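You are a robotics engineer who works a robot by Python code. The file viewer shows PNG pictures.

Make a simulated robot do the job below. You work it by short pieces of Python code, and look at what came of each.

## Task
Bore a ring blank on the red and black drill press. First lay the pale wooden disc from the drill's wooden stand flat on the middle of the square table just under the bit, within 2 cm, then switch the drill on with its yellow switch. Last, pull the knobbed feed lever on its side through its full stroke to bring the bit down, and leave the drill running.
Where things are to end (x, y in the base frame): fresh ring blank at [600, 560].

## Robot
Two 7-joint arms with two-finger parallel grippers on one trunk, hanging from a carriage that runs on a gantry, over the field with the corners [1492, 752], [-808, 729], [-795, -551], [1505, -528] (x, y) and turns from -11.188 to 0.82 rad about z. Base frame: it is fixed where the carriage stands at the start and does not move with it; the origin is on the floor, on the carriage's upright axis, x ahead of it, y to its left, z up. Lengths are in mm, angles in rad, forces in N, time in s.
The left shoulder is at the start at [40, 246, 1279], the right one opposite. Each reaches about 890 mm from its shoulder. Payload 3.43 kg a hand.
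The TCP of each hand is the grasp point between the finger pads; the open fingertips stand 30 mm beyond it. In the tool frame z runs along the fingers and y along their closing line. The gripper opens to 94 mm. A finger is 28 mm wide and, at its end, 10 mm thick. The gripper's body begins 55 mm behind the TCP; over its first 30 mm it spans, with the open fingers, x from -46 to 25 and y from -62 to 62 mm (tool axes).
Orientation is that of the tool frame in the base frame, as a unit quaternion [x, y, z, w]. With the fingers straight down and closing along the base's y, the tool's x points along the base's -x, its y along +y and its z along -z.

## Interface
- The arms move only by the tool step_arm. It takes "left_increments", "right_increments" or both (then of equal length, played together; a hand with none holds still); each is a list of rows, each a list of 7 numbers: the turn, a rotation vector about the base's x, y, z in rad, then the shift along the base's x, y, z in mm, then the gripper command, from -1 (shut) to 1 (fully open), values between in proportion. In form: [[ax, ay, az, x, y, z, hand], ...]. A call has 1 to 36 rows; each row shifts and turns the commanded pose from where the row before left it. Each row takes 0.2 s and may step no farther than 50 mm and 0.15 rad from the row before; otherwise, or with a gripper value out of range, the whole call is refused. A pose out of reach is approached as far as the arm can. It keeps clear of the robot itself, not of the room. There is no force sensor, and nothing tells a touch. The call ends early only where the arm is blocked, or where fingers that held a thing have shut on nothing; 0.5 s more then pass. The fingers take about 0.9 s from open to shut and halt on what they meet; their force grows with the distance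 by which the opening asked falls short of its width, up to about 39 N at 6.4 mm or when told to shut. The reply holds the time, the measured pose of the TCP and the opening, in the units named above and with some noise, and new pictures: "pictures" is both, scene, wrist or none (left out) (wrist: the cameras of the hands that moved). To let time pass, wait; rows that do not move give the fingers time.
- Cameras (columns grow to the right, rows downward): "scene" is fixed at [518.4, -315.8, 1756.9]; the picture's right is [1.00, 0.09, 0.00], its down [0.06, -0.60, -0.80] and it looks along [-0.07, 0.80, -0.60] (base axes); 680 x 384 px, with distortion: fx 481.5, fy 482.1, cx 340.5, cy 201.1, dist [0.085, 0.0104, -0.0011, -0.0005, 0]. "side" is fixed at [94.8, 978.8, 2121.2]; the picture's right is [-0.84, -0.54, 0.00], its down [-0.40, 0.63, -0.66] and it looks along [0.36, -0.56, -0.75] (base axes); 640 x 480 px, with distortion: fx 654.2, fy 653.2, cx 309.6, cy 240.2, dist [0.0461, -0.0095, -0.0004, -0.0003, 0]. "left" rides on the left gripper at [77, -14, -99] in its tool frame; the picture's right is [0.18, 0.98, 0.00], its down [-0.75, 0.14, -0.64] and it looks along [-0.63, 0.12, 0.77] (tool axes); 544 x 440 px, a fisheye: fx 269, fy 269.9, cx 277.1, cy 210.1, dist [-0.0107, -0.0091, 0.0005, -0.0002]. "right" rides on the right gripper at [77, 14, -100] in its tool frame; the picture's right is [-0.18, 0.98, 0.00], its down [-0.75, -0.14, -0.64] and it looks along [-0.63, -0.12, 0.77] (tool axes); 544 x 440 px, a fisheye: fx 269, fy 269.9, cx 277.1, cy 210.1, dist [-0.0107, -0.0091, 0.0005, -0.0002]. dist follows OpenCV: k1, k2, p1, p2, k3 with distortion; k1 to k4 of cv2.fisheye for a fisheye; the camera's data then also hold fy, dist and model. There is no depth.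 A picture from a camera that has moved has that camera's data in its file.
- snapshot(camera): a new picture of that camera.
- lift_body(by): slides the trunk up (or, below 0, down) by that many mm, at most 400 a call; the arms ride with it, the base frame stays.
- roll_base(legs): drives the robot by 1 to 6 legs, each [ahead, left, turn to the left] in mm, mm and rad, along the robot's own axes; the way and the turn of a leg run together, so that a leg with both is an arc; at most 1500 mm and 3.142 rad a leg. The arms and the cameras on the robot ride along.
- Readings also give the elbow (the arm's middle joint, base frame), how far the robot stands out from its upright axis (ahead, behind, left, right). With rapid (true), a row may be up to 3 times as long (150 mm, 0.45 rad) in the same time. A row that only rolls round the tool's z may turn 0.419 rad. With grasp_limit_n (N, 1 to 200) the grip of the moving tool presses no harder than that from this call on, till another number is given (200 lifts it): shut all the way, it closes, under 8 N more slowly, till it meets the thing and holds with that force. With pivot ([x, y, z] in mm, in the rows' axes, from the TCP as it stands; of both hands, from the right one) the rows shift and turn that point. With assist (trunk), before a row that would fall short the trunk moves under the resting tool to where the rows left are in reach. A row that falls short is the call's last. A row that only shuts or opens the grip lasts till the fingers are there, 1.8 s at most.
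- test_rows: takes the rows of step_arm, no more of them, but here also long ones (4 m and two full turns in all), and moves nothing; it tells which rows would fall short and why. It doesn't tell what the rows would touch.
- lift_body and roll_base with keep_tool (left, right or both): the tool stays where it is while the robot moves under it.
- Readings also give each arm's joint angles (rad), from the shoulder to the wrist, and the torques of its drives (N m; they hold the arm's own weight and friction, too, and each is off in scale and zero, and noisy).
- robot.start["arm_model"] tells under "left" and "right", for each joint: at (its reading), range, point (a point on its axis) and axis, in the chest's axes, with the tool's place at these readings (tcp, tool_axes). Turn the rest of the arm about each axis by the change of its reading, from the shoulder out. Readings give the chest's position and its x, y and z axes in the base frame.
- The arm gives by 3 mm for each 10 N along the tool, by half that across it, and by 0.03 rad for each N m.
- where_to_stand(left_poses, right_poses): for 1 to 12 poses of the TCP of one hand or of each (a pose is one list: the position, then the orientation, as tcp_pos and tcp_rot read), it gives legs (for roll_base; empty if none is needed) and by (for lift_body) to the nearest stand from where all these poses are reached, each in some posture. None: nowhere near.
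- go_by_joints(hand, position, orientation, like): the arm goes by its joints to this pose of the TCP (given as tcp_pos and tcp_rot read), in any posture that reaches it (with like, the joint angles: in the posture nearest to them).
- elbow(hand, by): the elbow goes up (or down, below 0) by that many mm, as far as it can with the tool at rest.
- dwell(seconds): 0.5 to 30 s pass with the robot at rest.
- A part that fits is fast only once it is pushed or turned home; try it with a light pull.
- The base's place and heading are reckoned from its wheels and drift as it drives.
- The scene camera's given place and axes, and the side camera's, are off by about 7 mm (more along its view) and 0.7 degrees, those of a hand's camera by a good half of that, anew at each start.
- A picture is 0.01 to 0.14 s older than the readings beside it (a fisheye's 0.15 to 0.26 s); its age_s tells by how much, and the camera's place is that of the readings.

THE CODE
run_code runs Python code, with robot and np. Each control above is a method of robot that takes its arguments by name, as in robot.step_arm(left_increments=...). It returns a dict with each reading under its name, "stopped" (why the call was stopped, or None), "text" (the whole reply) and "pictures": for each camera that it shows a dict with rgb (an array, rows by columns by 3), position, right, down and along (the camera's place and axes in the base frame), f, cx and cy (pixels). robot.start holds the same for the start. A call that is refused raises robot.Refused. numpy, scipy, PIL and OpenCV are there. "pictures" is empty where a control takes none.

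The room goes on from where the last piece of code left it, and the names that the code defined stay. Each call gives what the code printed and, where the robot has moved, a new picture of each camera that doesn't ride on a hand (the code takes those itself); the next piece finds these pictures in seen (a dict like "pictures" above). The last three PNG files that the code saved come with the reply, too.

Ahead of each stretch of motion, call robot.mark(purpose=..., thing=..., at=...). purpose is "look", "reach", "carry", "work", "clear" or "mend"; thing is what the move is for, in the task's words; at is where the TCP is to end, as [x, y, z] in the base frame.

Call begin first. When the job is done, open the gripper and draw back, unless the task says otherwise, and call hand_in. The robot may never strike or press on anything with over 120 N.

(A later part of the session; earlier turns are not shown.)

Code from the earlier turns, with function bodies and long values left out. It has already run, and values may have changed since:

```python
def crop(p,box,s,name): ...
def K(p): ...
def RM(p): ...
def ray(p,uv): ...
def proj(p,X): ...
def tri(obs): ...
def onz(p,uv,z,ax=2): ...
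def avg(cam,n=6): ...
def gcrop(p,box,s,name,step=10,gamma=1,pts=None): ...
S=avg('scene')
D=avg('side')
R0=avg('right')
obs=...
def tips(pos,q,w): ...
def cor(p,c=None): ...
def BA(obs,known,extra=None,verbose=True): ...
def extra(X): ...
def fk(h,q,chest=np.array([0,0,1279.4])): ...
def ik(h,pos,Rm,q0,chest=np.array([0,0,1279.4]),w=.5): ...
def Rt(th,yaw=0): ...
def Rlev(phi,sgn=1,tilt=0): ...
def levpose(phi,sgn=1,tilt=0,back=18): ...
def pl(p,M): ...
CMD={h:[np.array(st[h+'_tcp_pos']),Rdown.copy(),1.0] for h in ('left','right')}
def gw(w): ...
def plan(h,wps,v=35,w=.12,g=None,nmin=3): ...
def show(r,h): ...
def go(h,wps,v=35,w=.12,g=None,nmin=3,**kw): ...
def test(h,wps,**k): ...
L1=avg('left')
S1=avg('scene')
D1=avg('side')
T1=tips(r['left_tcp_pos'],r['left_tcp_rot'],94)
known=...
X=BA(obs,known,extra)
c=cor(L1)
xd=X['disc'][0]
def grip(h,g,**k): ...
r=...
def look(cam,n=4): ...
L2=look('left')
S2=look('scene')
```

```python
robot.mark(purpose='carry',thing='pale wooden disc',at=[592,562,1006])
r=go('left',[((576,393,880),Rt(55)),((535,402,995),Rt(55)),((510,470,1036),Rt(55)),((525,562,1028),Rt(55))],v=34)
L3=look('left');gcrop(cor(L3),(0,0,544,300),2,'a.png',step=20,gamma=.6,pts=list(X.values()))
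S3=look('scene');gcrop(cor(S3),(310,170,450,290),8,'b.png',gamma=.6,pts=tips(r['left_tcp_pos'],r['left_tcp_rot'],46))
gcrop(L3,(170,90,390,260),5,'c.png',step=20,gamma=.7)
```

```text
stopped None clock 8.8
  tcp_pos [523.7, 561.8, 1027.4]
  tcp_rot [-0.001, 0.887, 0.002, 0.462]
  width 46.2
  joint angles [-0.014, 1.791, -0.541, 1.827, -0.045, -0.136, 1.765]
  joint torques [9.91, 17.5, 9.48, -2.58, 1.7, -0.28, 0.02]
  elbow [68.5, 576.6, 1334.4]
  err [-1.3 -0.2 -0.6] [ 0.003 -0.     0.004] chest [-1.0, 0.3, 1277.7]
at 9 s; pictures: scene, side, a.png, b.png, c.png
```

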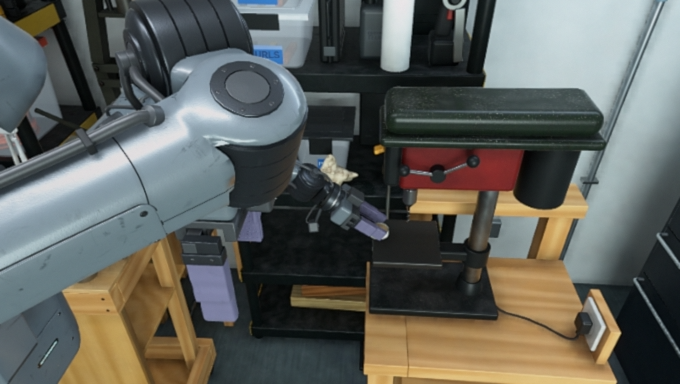

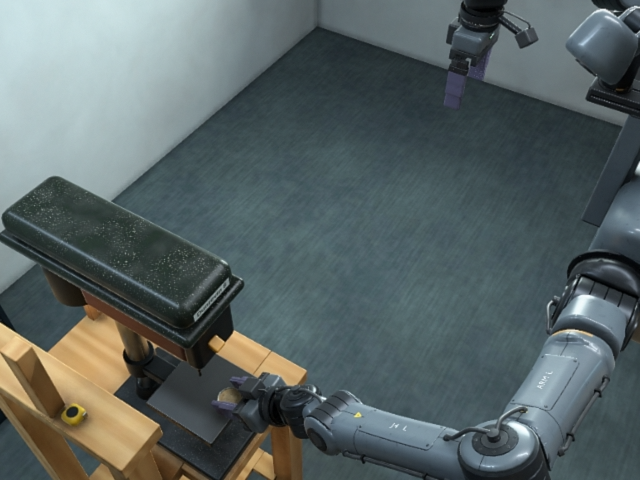

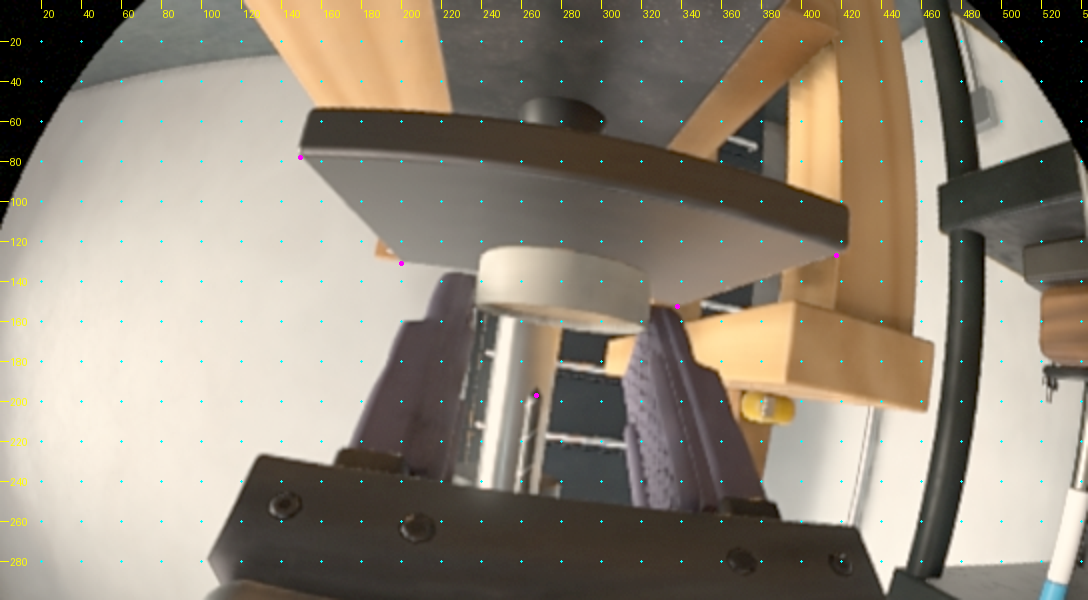

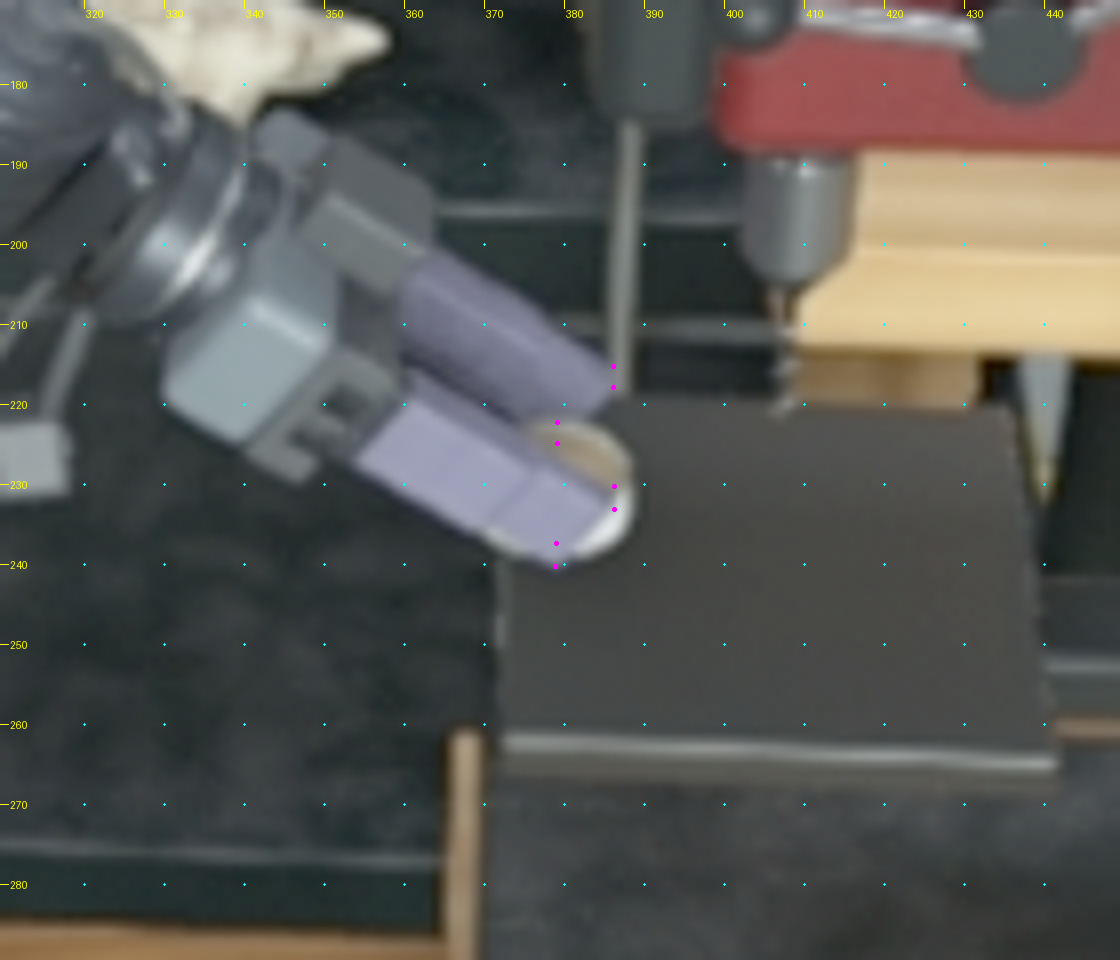

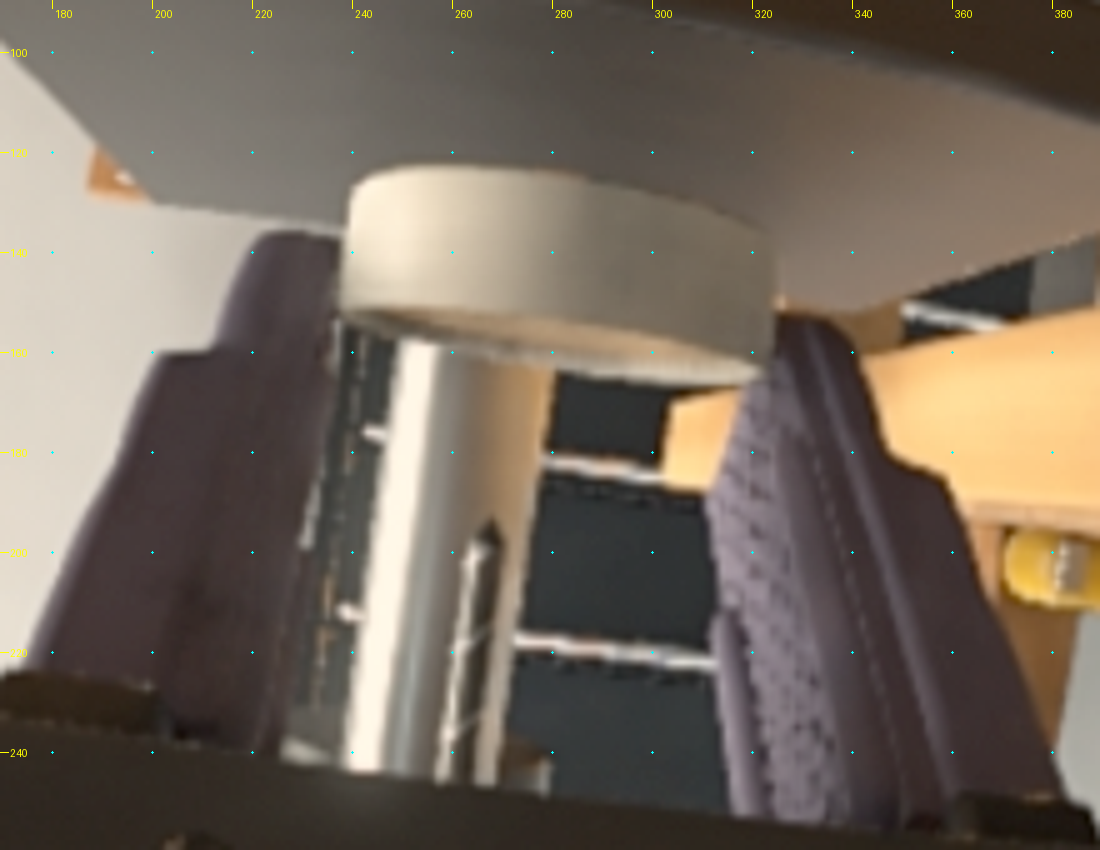

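```python
obs['tab_nn'].append((L3,(149,75.5)));obs['tab_np'].append((L3,(421,124.5)));obs['tab_pn'].append((L3,(200,130)));obs['bit'].append((L3,(267.5,195)));obs['tab_pp'].append((L3,(340,152)))
X=BA(obs,known,extra)
tz=np.mean([X[k][2] for k in X if k.startswith('tab')]);dz=X['disc'][2]-14;print(tz,dz)
zt=float(np.clip(833.2+tz-dz+0.2,1003.8,1005.8));print(zt)
robot.mark(purpose='carry',thing='pale wooden disc',at=[592,562,1005])
r=go('left',[((580,562.5,1017),Rt(55)),((591.3,562.5,1011),Rt(55)),((591.5,562.5,zt),Rt(55))],v=12)
L4=look('left');gcrop(L4,(170,90,390,260),5,'a.png',step=20,gamma=.6)
S4=look('scene');gcrop(cor(S4),(330,170,470,290),8,'b.png',gamma=.6)
```

```text
scene [-0.006  0.009  0.017 -0.127  4.228 -2.255]
side [-0.001  0.    -0.002  0.922  1.075 -1.289]
left [-0.002 -0.004 -0.     0.488  3.035 -5.311]
right [-0.009  0.005 -0.001  0.906 -0.087  1.637]
tab_nn [525.7 483.1 971.3] [(0.1, -0.0), (0.3, -0.6), (0.5, -0.3), (0.1, 0.0)]
tab_np [525.4 639.7 971.5] [(-0.0, 0.6), (-0.0, 0.6), (0.1, -0.4), (-0.2, 0.2)]
tab_pp [682.  641.  971.7] [(-0.9, 0.2), (-0.3, 0.3), (0.1, 0.3), (-0.3, -0.1)]
tab_pn [683.6 484.  971.6] [(-0.1, 0.2), (-0.3, -0.1), (0.1, 0.0)]
bit [ 604.8  562.4 1029.4] [(0.3, 0.5), (0.0, -0.5), (-0.2, -1.1), (0.2, 0.2)]
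disc [594.9 391.4 815.2] [(-0.1, -0.4), (0.1, -0.8), (0.4, 0.2), (0.0, -0.2)]
k1 [ 579.3  477.2 1230.4] [(0.0, -0.2), (-0.2, -0.1)]
k2 [ 708.4  479.5 1254.6] [(-0.0, 0.1), (0.2, 0.1)]
hub [ 647.8  489.4 1211.8] [(0.0, -0.1), (-0.1, -0.0)]
stand [515.  333.8 799.6] [(-0.0, -0.4), (-0.0, 0.7), (0.0, 0.7), (-0.2, 0.4), (-0.1, -0.2)]
sw [ 530.3  574.  1220.3] [(0.8, -0.2), (0.4, 0.2)]
base [525.5 471.5 821.4] [(0.8, 1.5), (0.3, -1.6), (-0.5, 0.6), (0.6, 0.1)]
seam [613.8 334.6 801.6] [(-0.3, -0.1), (0.1, -0.2), (-0.1, 0.3), (0.4, 0.1)]
971.5297966090308 801.1638316058145
1003.8
stopped None clock 10.9
  tcp_pos [592.3, 562.9, 1006.2]
  tcp_rot [0.001, 0.885, 0.001, 0.466]
  width 46.2
  joint angles [0.183, 1.297, -0.276, 1.578, -0.494, -0.201, 1.377]
  joint torques [9.13, 16.28, 7.66, 0.44, 0.53, -0.23, 0.09]
  elbow [86.3, 568.5, 1186.4]
  err [0.8 0.4 2.4] [ 0.003 -0.009 -0.001] chest [-0.1, 0.2, 1279.7]
at 11 s; pictures: scene, side, a.png, b.png
```

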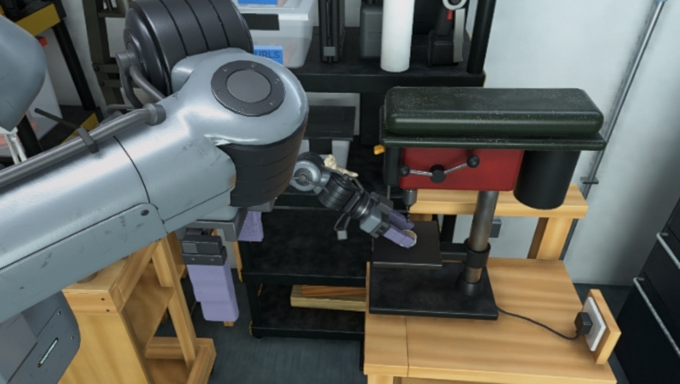

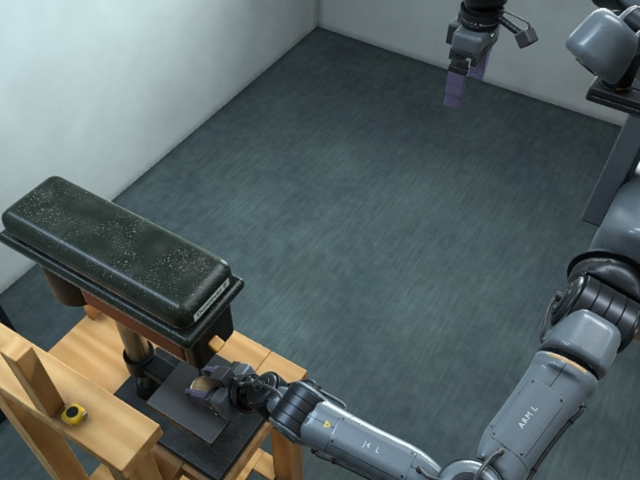

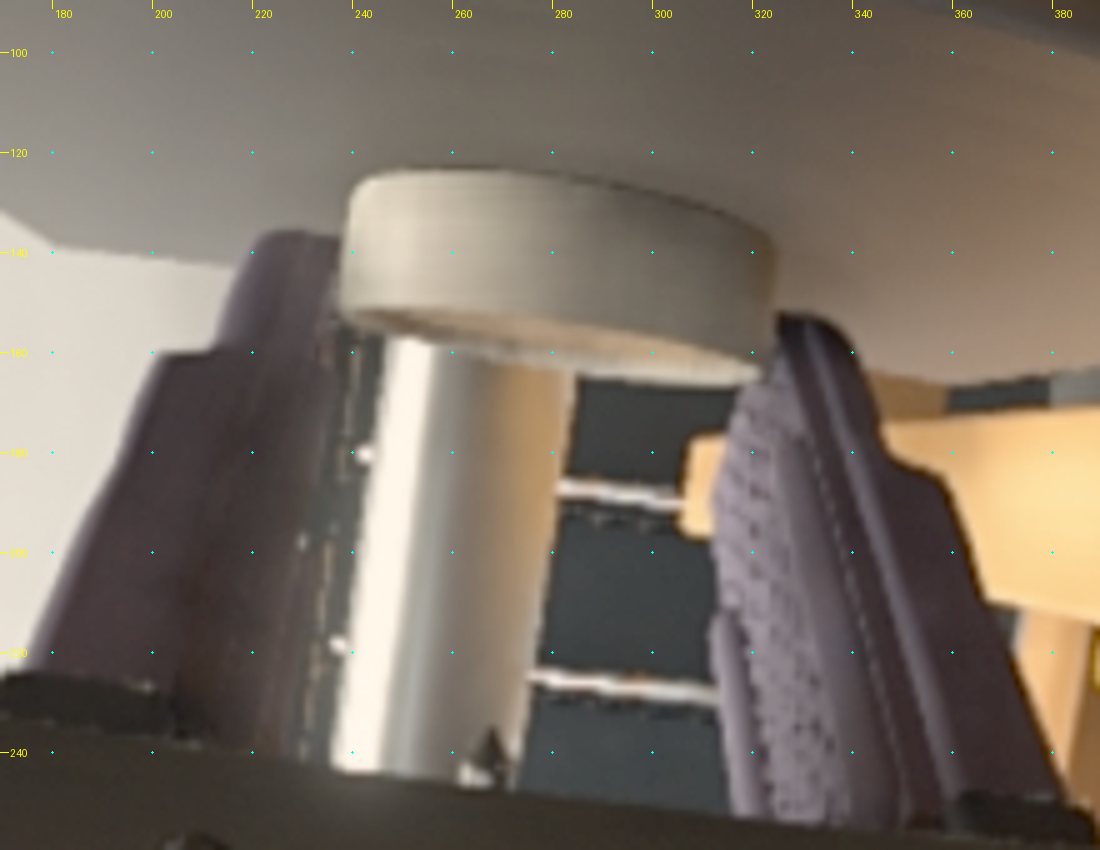

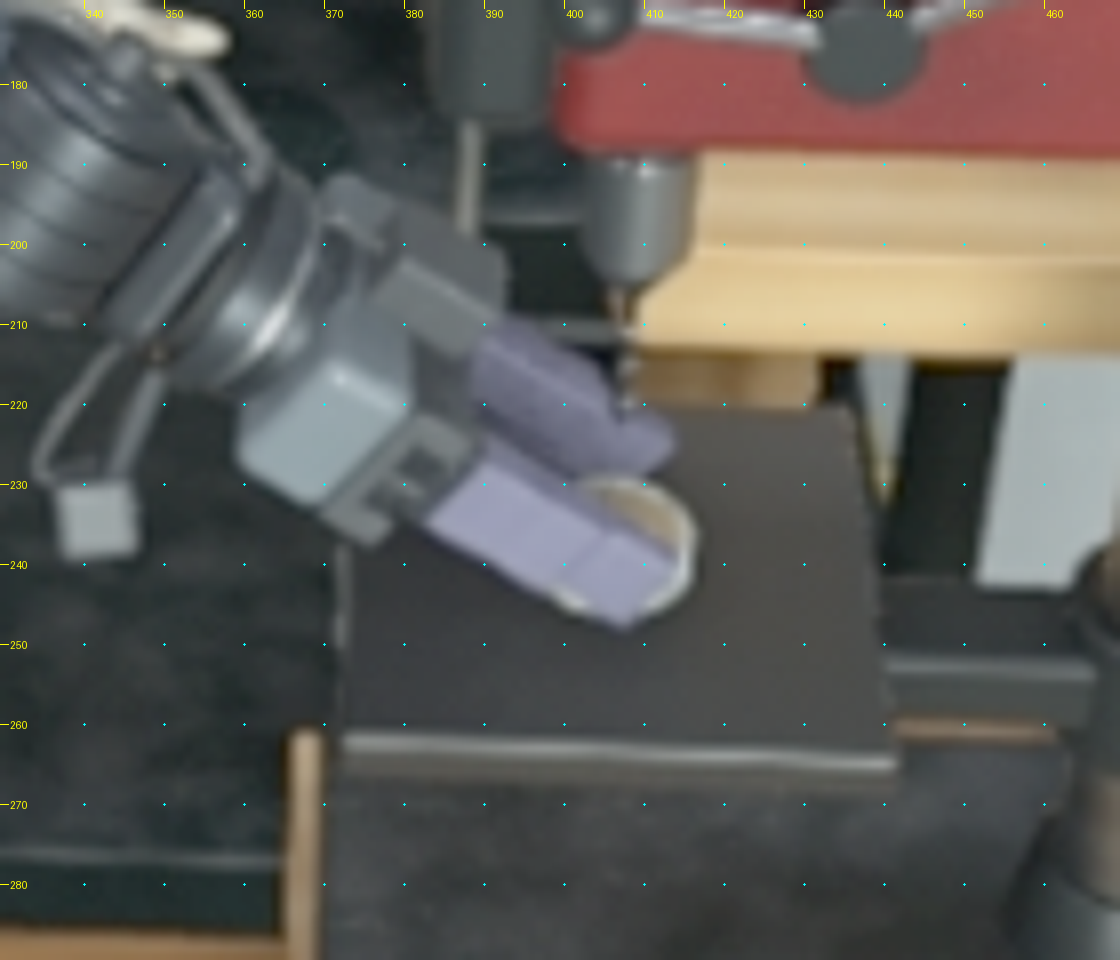

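```python
cs,cd=cor(S),cor(D)
print('root mid',onz(cd,(211.7,338.5),562,1),'tip mid',onz(cd,(220.5,346),562,1))
print('scene tip',onz(cs,(373,149),562,1),onz(cs,(375,154.5),552,1),'root',onz(cs,(382,146),562,1))
print('box',onz(cs,(384,184),520,1),onz(cs,(399,188),515,1),onz(cs,(407,205),562,1))
print('cover',tri([(cs,(382,141)),(cd,(242,282))]),tri([(cs,(380,107)),(cd,(187,343))]))
gcrop(cs,(365,130,405,190),18,'a.png',gamma=.6,step=5)
gcrop(cd,(185,310,245,375),16,'b.png',gamma=.6,step=5)
```

```text
root mid [ 553.309  562.    1197.806] tip mid [ 535.888  562.    1189.677]
scene tip [ 518.023  562.    1225.362] [ 522.683  552.    1218.119] root [ 536.644  562.    1233.294]
box [ 544.143  520.    1165.641] [ 575.973  515.    1160.195] [ 600.417  562.    1079.891]
cover (array([ 534.997,  491.116, 1286.388]), [array([ 0.2, -0.1]), array([0.2, 0.1])]) (array([ 531.14 ,  629.612, 1289.954]), [array([ 0.8, -0.4]), array([1.1, 0.7])])
at 11 s; pictures: a.png, b.png
```

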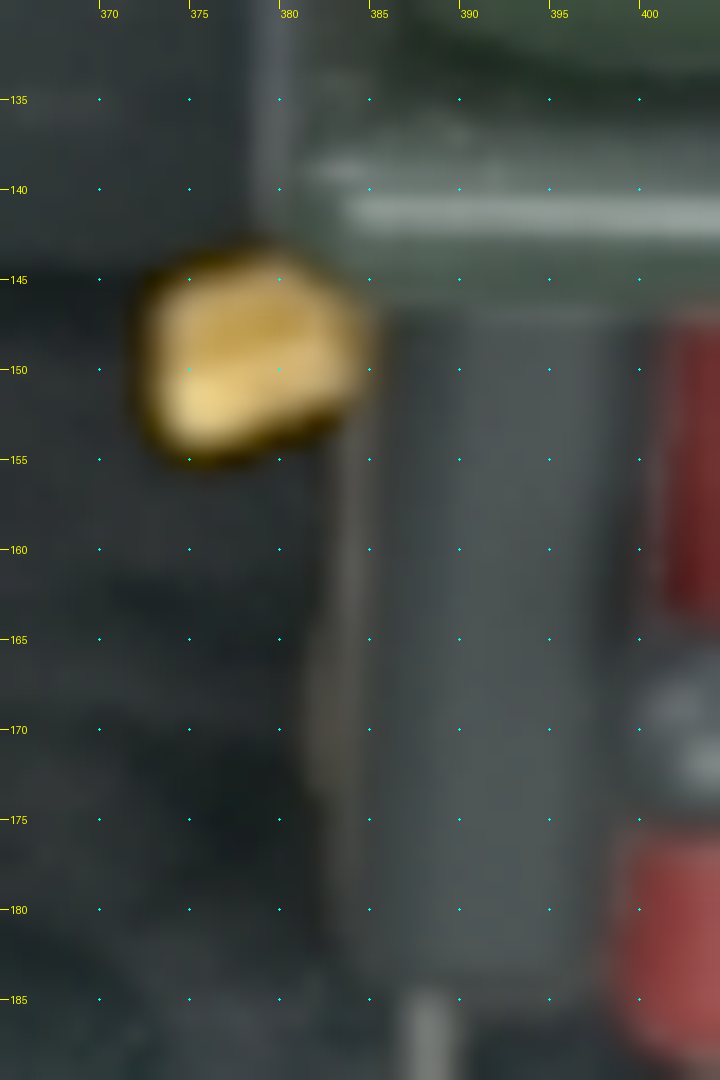

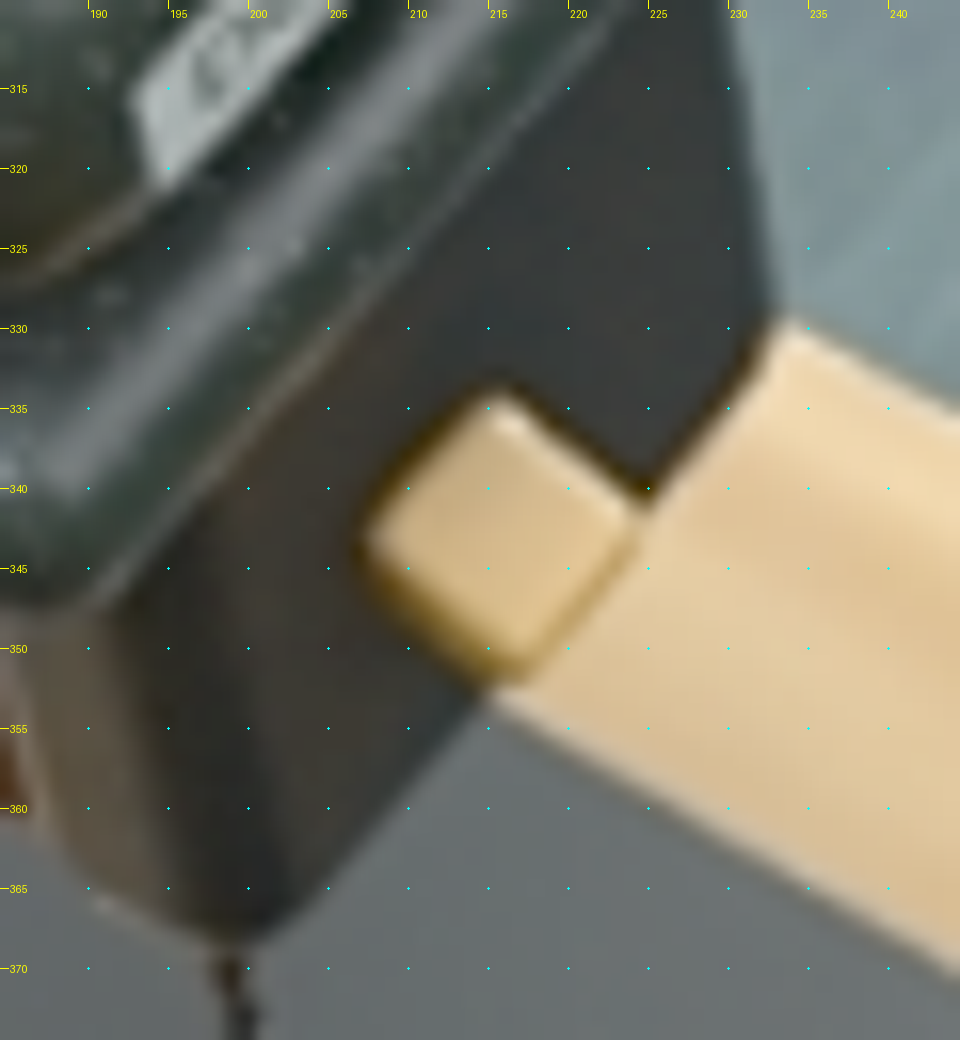

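```python
wp=[((535,562.5,1026),Rt(55)),((470,568,1095),Rt(72)),((455,574,1186),Rt(90))]
test('left',wp+[((505,574,1186),Rt(90)),((505,574,1220),Rt(90))])
robot.mark(purpose='clear',thing='pale wooden disc',at=[535,562,1026])
r=grip('left',gw(70))
robot.mark(purpose='reach',thing='yellow switch',at=[500,574,1186])
r=go('left',wp,v=30)
L5=look('left');gcrop(cor(L5),(170,90,390,260),5,'a.png',step=10,gamma=.6,pts=[X['sw']])
S5=look('scene');gcrop(cor(S5),(310,120,450,290),7,'b.png',gamma=.6)
D5=look('side');gcrop(cor(D5),(140,320,315,460),7,'c.png',gamma=.7)
```

```text
12 every row is in reach
stopped None clock 11.9
  tcp_pos [591.2, 562.6, 1002.2]
  tcp_rot [0.001, 0.887, 0.0, 0.461]
  width 70.3
  joint angles [0.188, 1.293, -0.279, 1.573, -0.501, -0.201, 1.374]
  joint torques [13.46, 17.15, 10.32, 1.67, 1.76, 0.07, 0.1]
  elbow [85.9, 570.0, 1182.6]
  err [-0.3  0.1 -1.6] [ 0.001  0.001 -0.002] chest [-0.3, 0.0, 1279.4]
stopped None clock 14.6
  tcp_pos [454.6, 574.4, 1185.4]
  tcp_rot [-0.001, 0.707, 0.001, 0.707]
  width 70.3
  joint angles [0.215, 2.079, -1.138, 2.037, 0.962, -0.169, 1.689]
  joint torques [7.12, 16.91, 6.7, -3.23, 2.32, -0.07, 0.02]
  elbow [21.7, 555.4, 1417.3]
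  err [-0.4  0.4 -0.6] [ 0.    -0.     0.003] chest [-0.3, 0.0, 1279.2]
at 15 s; pictures: scene, side, a.png, b.png, c.png
```

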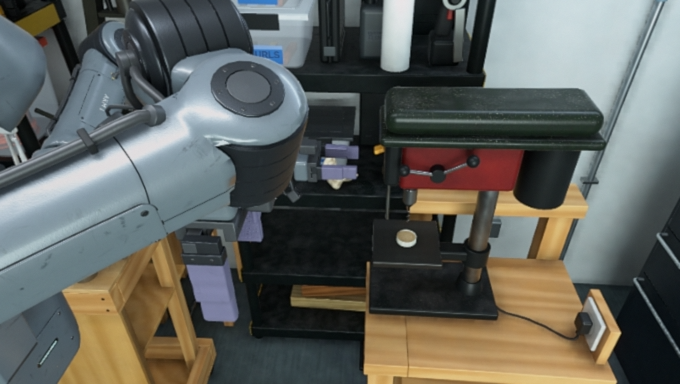

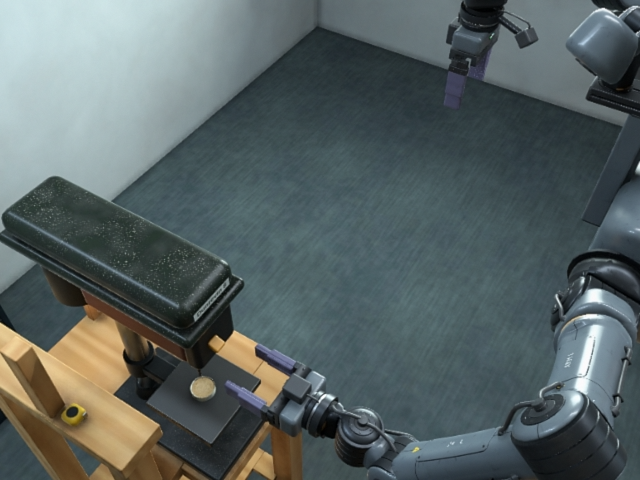

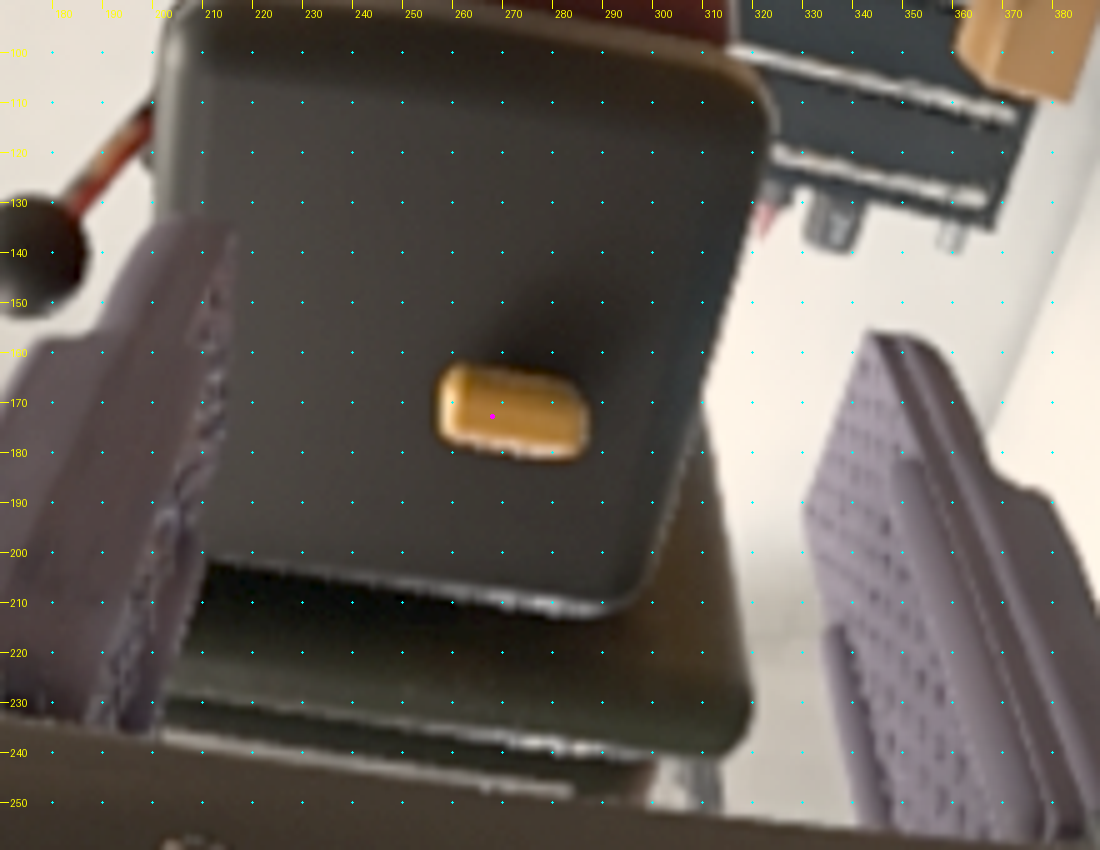

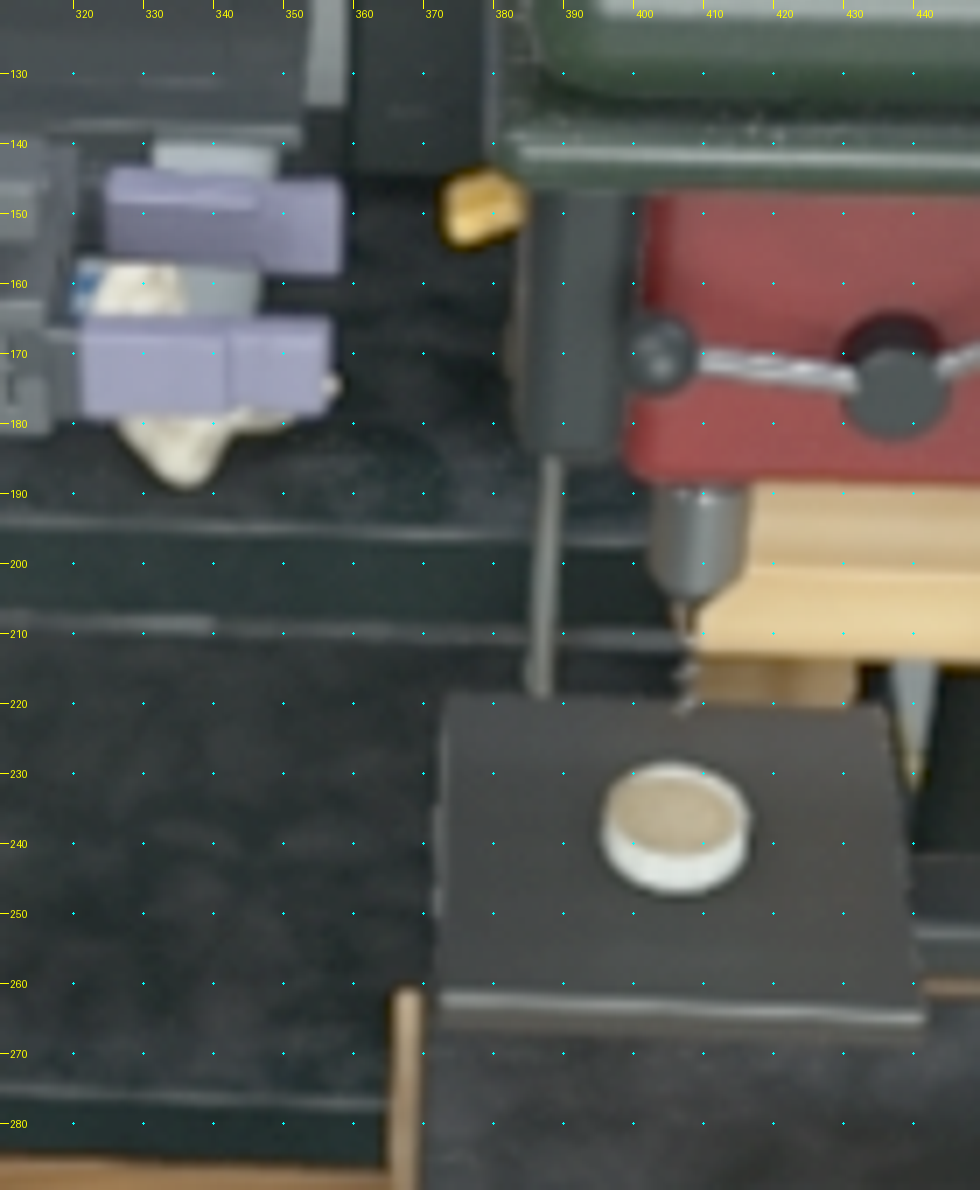

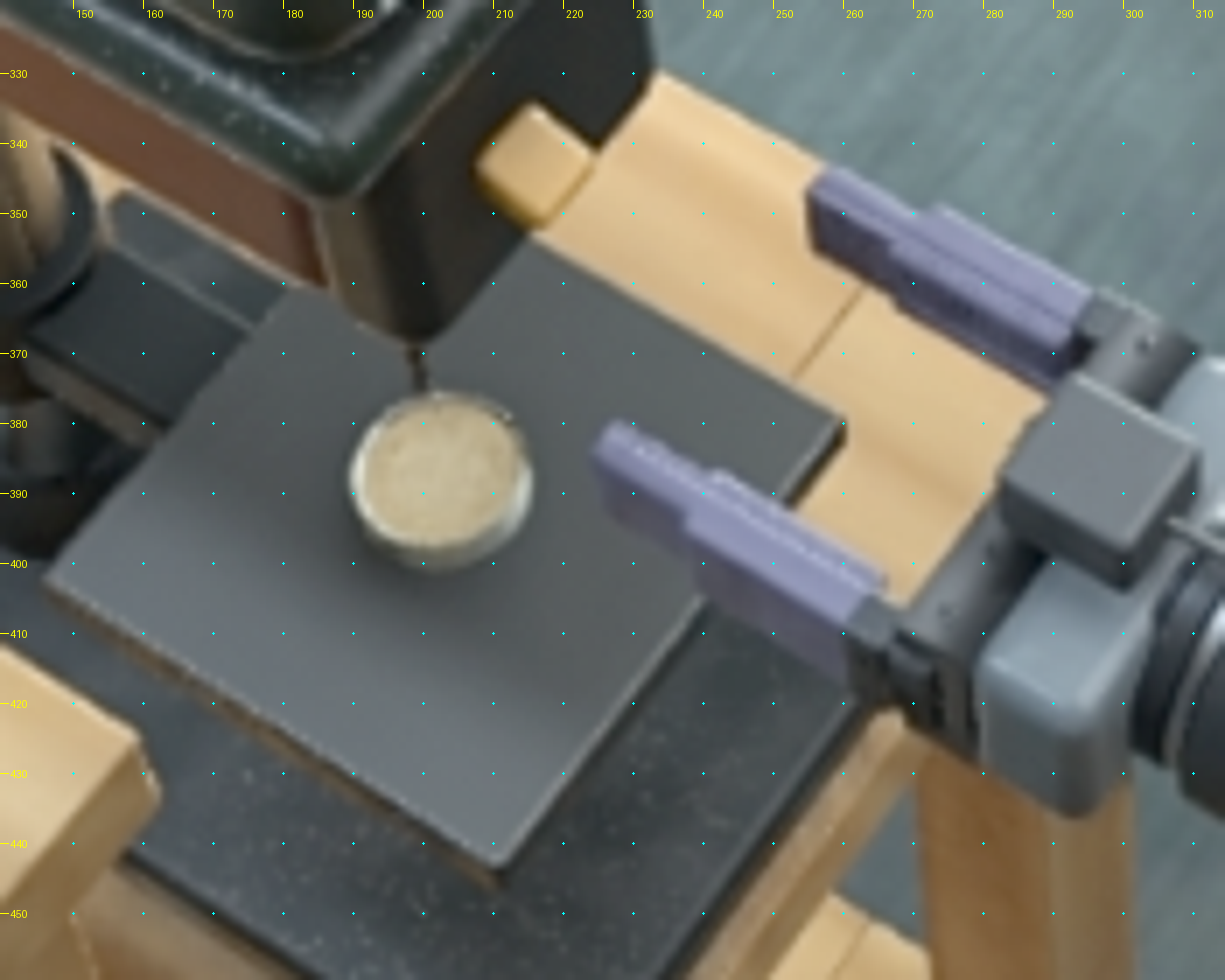

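```python
print('disc',tri([(cor(S5),(405.8,235.5)),(cor(D5),(202.2,386.8))]))
print('tipface',tri([(cor(S5),(374,151)),(cor(D5),(221,347.5)),(cor(L5),(272,173))]))
def boxpts(tip,ang,L=23,W=21,T=10):
    a=np.radians(ang);u=np.array([np.cos(a),0,np.sin(a)]);n=np.array([-np.sin(a),0,np.cos(a)]);y=np.array([0,1.,0])
    return [np.array(tip)+u*l+n*t+y*w for l in (0,L) for t in (-T/2,T/2) for w in (-W/2,W/2)]
tip=tri([(cor(S5),(374,151)),(cor(D5),(221,347.5)),(cor(L5),(272,173))])[0]
B=boxpts(tip,22)
gcrop(cor(S5),(365,130,405,190),16,'a.png',gamma=.6,step=5,pts=B)
gcrop(cor(D5),(185,310,245,375),14,'b.png',gamma=.6,step=5,pts=B)
gcrop(cor(L5),(140,0,340,260),5,'c.png',step=10,gamma=.6,pts=B+[X['k1'],X['k2'],X['hub']])
```

```text
disc (array([604.709, 562.798, 987.109]), [array([ 0.1, -0.1]), array([0.1, 0.1])])
tipface (array([ 520.92 ,  575.314, 1213.669]), [array([ 0.3, -0.5]), array([0.3, 0.7]), array([-1.2, -0.7])])
at 15 s; pictures: a.png, b.png, c.png
```

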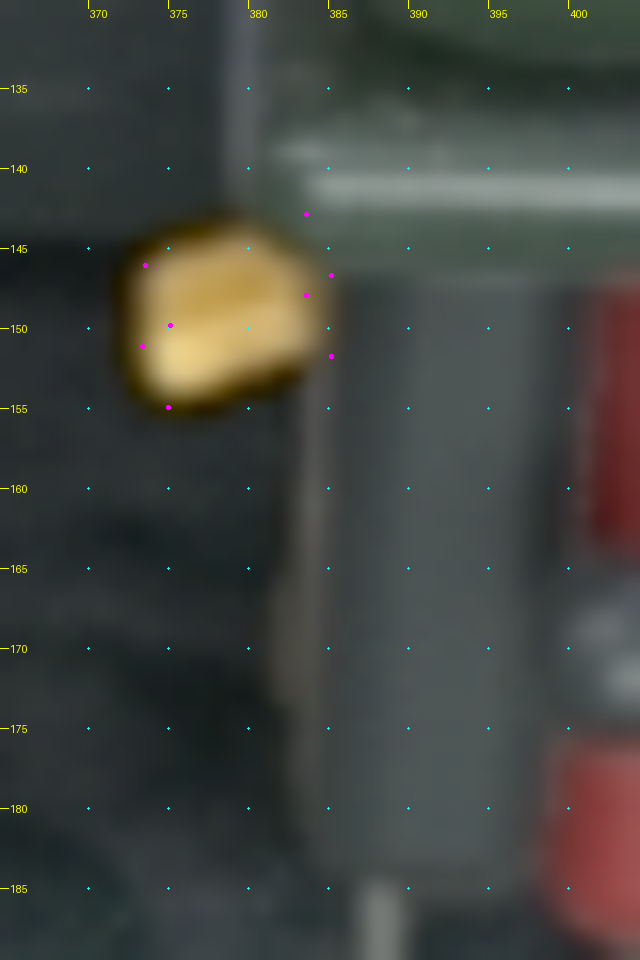

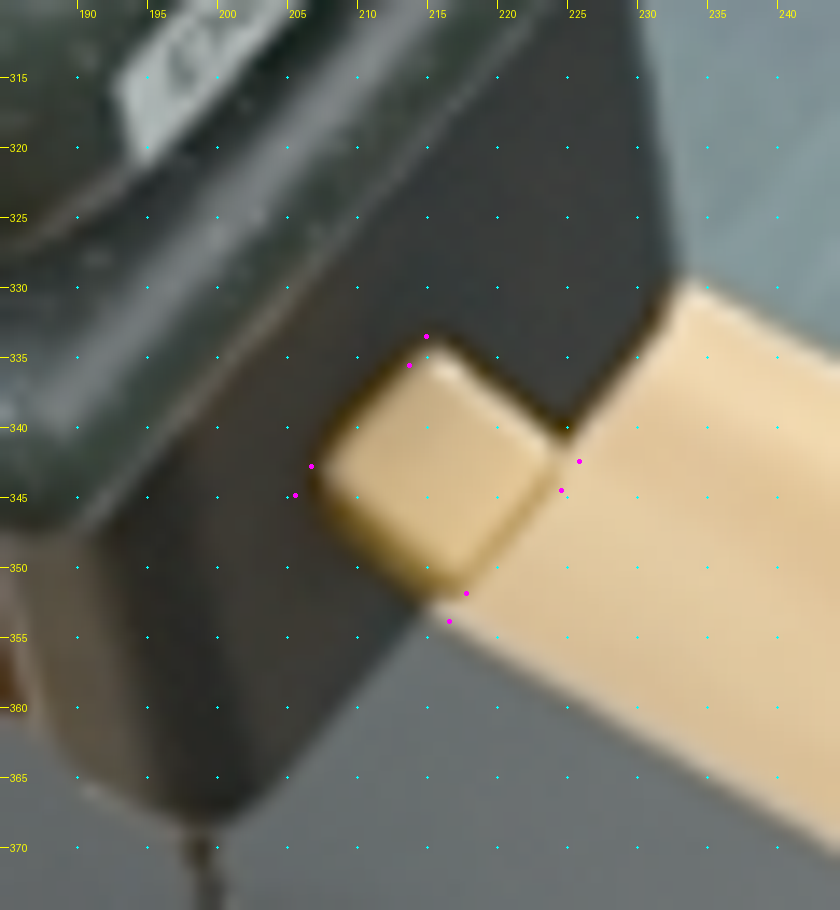

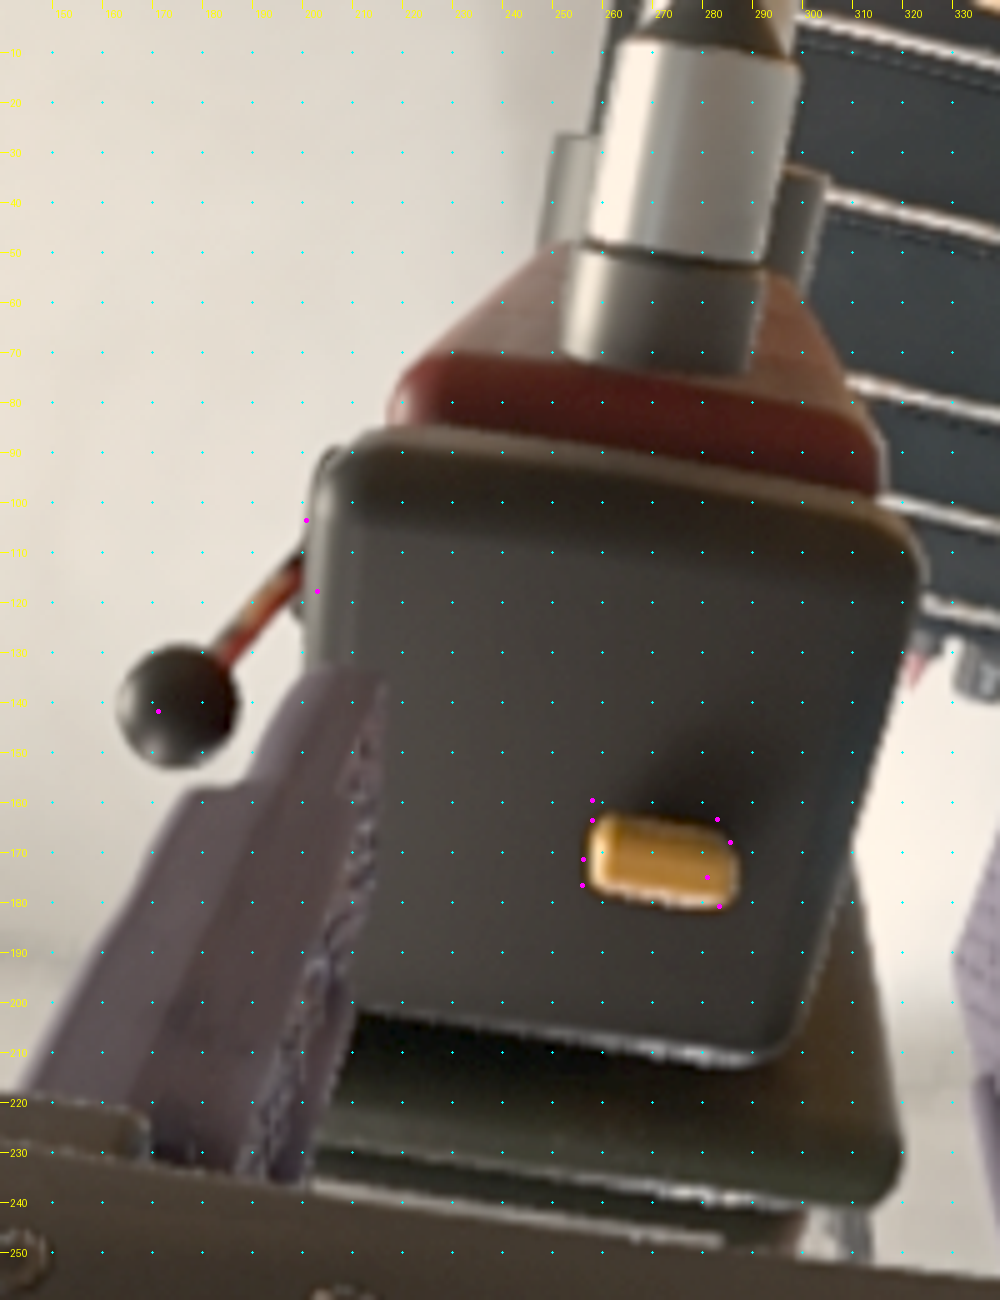

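```python
robot.mark(purpose='reach',thing='yellow switch',at=[499,576,1187])
r=go('left',[((499,575.7,1187),Rt(90))],v=11,g=-1)
robot.mark(purpose='work',thing='yellow switch',at=[499,576,1210])
r=go('left',[((499,575.7,1210),Rt(90))],v=5)
S6=look('scene');gcrop(cor(S6),(345,125,425,225),11,'a.png',gamma=.6,step=5,pts=B)
D6=look('side');gcrop(cor(D6),(185,310,265,385),12,'b.png',gamma=.6,step=5,pts=B)
L6=look('left');gcrop(cor(L6),(140,0,380,260),4,'c.png',step=10,gamma=.6)
```

```text
stopped None clock 16.4
  tcp_pos [498.3, 574.8, 1186.7]
  tcp_rot [0.0, 0.707, 0.0, 0.707]
  width 22.4
  joint angles [0.208, 1.986, -0.988, 1.953, 0.812, -0.185, 1.703]
  joint torques [8.71, 18.31, 7.67, -3.22, 2.26, -0.06, 0.14]
  elbow [33.5, 568.9, 1392.2]
  err [-0.7 -0.9 -0.3] [ 0. -0.  0.] chest [-0.3, 0.0, 1279.3]
stopped None clock 18.3
  tcp_pos [498.6, 575.2, 1210.2]
  tcp_rot [0.0, 0.708, 0.0, 0.706]
  width 0.0
  joint angles [0.209, 2.047, -0.96, 1.97, 0.785, -0.192, 1.758]
  joint torques [8.37, 18.13, 7.85, -3.01, 2.44, -0.24, 0.07]
  elbow [32.4, 559.4, 1410.7]
  err [-0.4 -0.5  0.2] [0.    0.003 0.   ] chest [1.2, -0.1, 1279.3]
at 22 s; pictures: scene, side, a.png, b.png, c.png
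```

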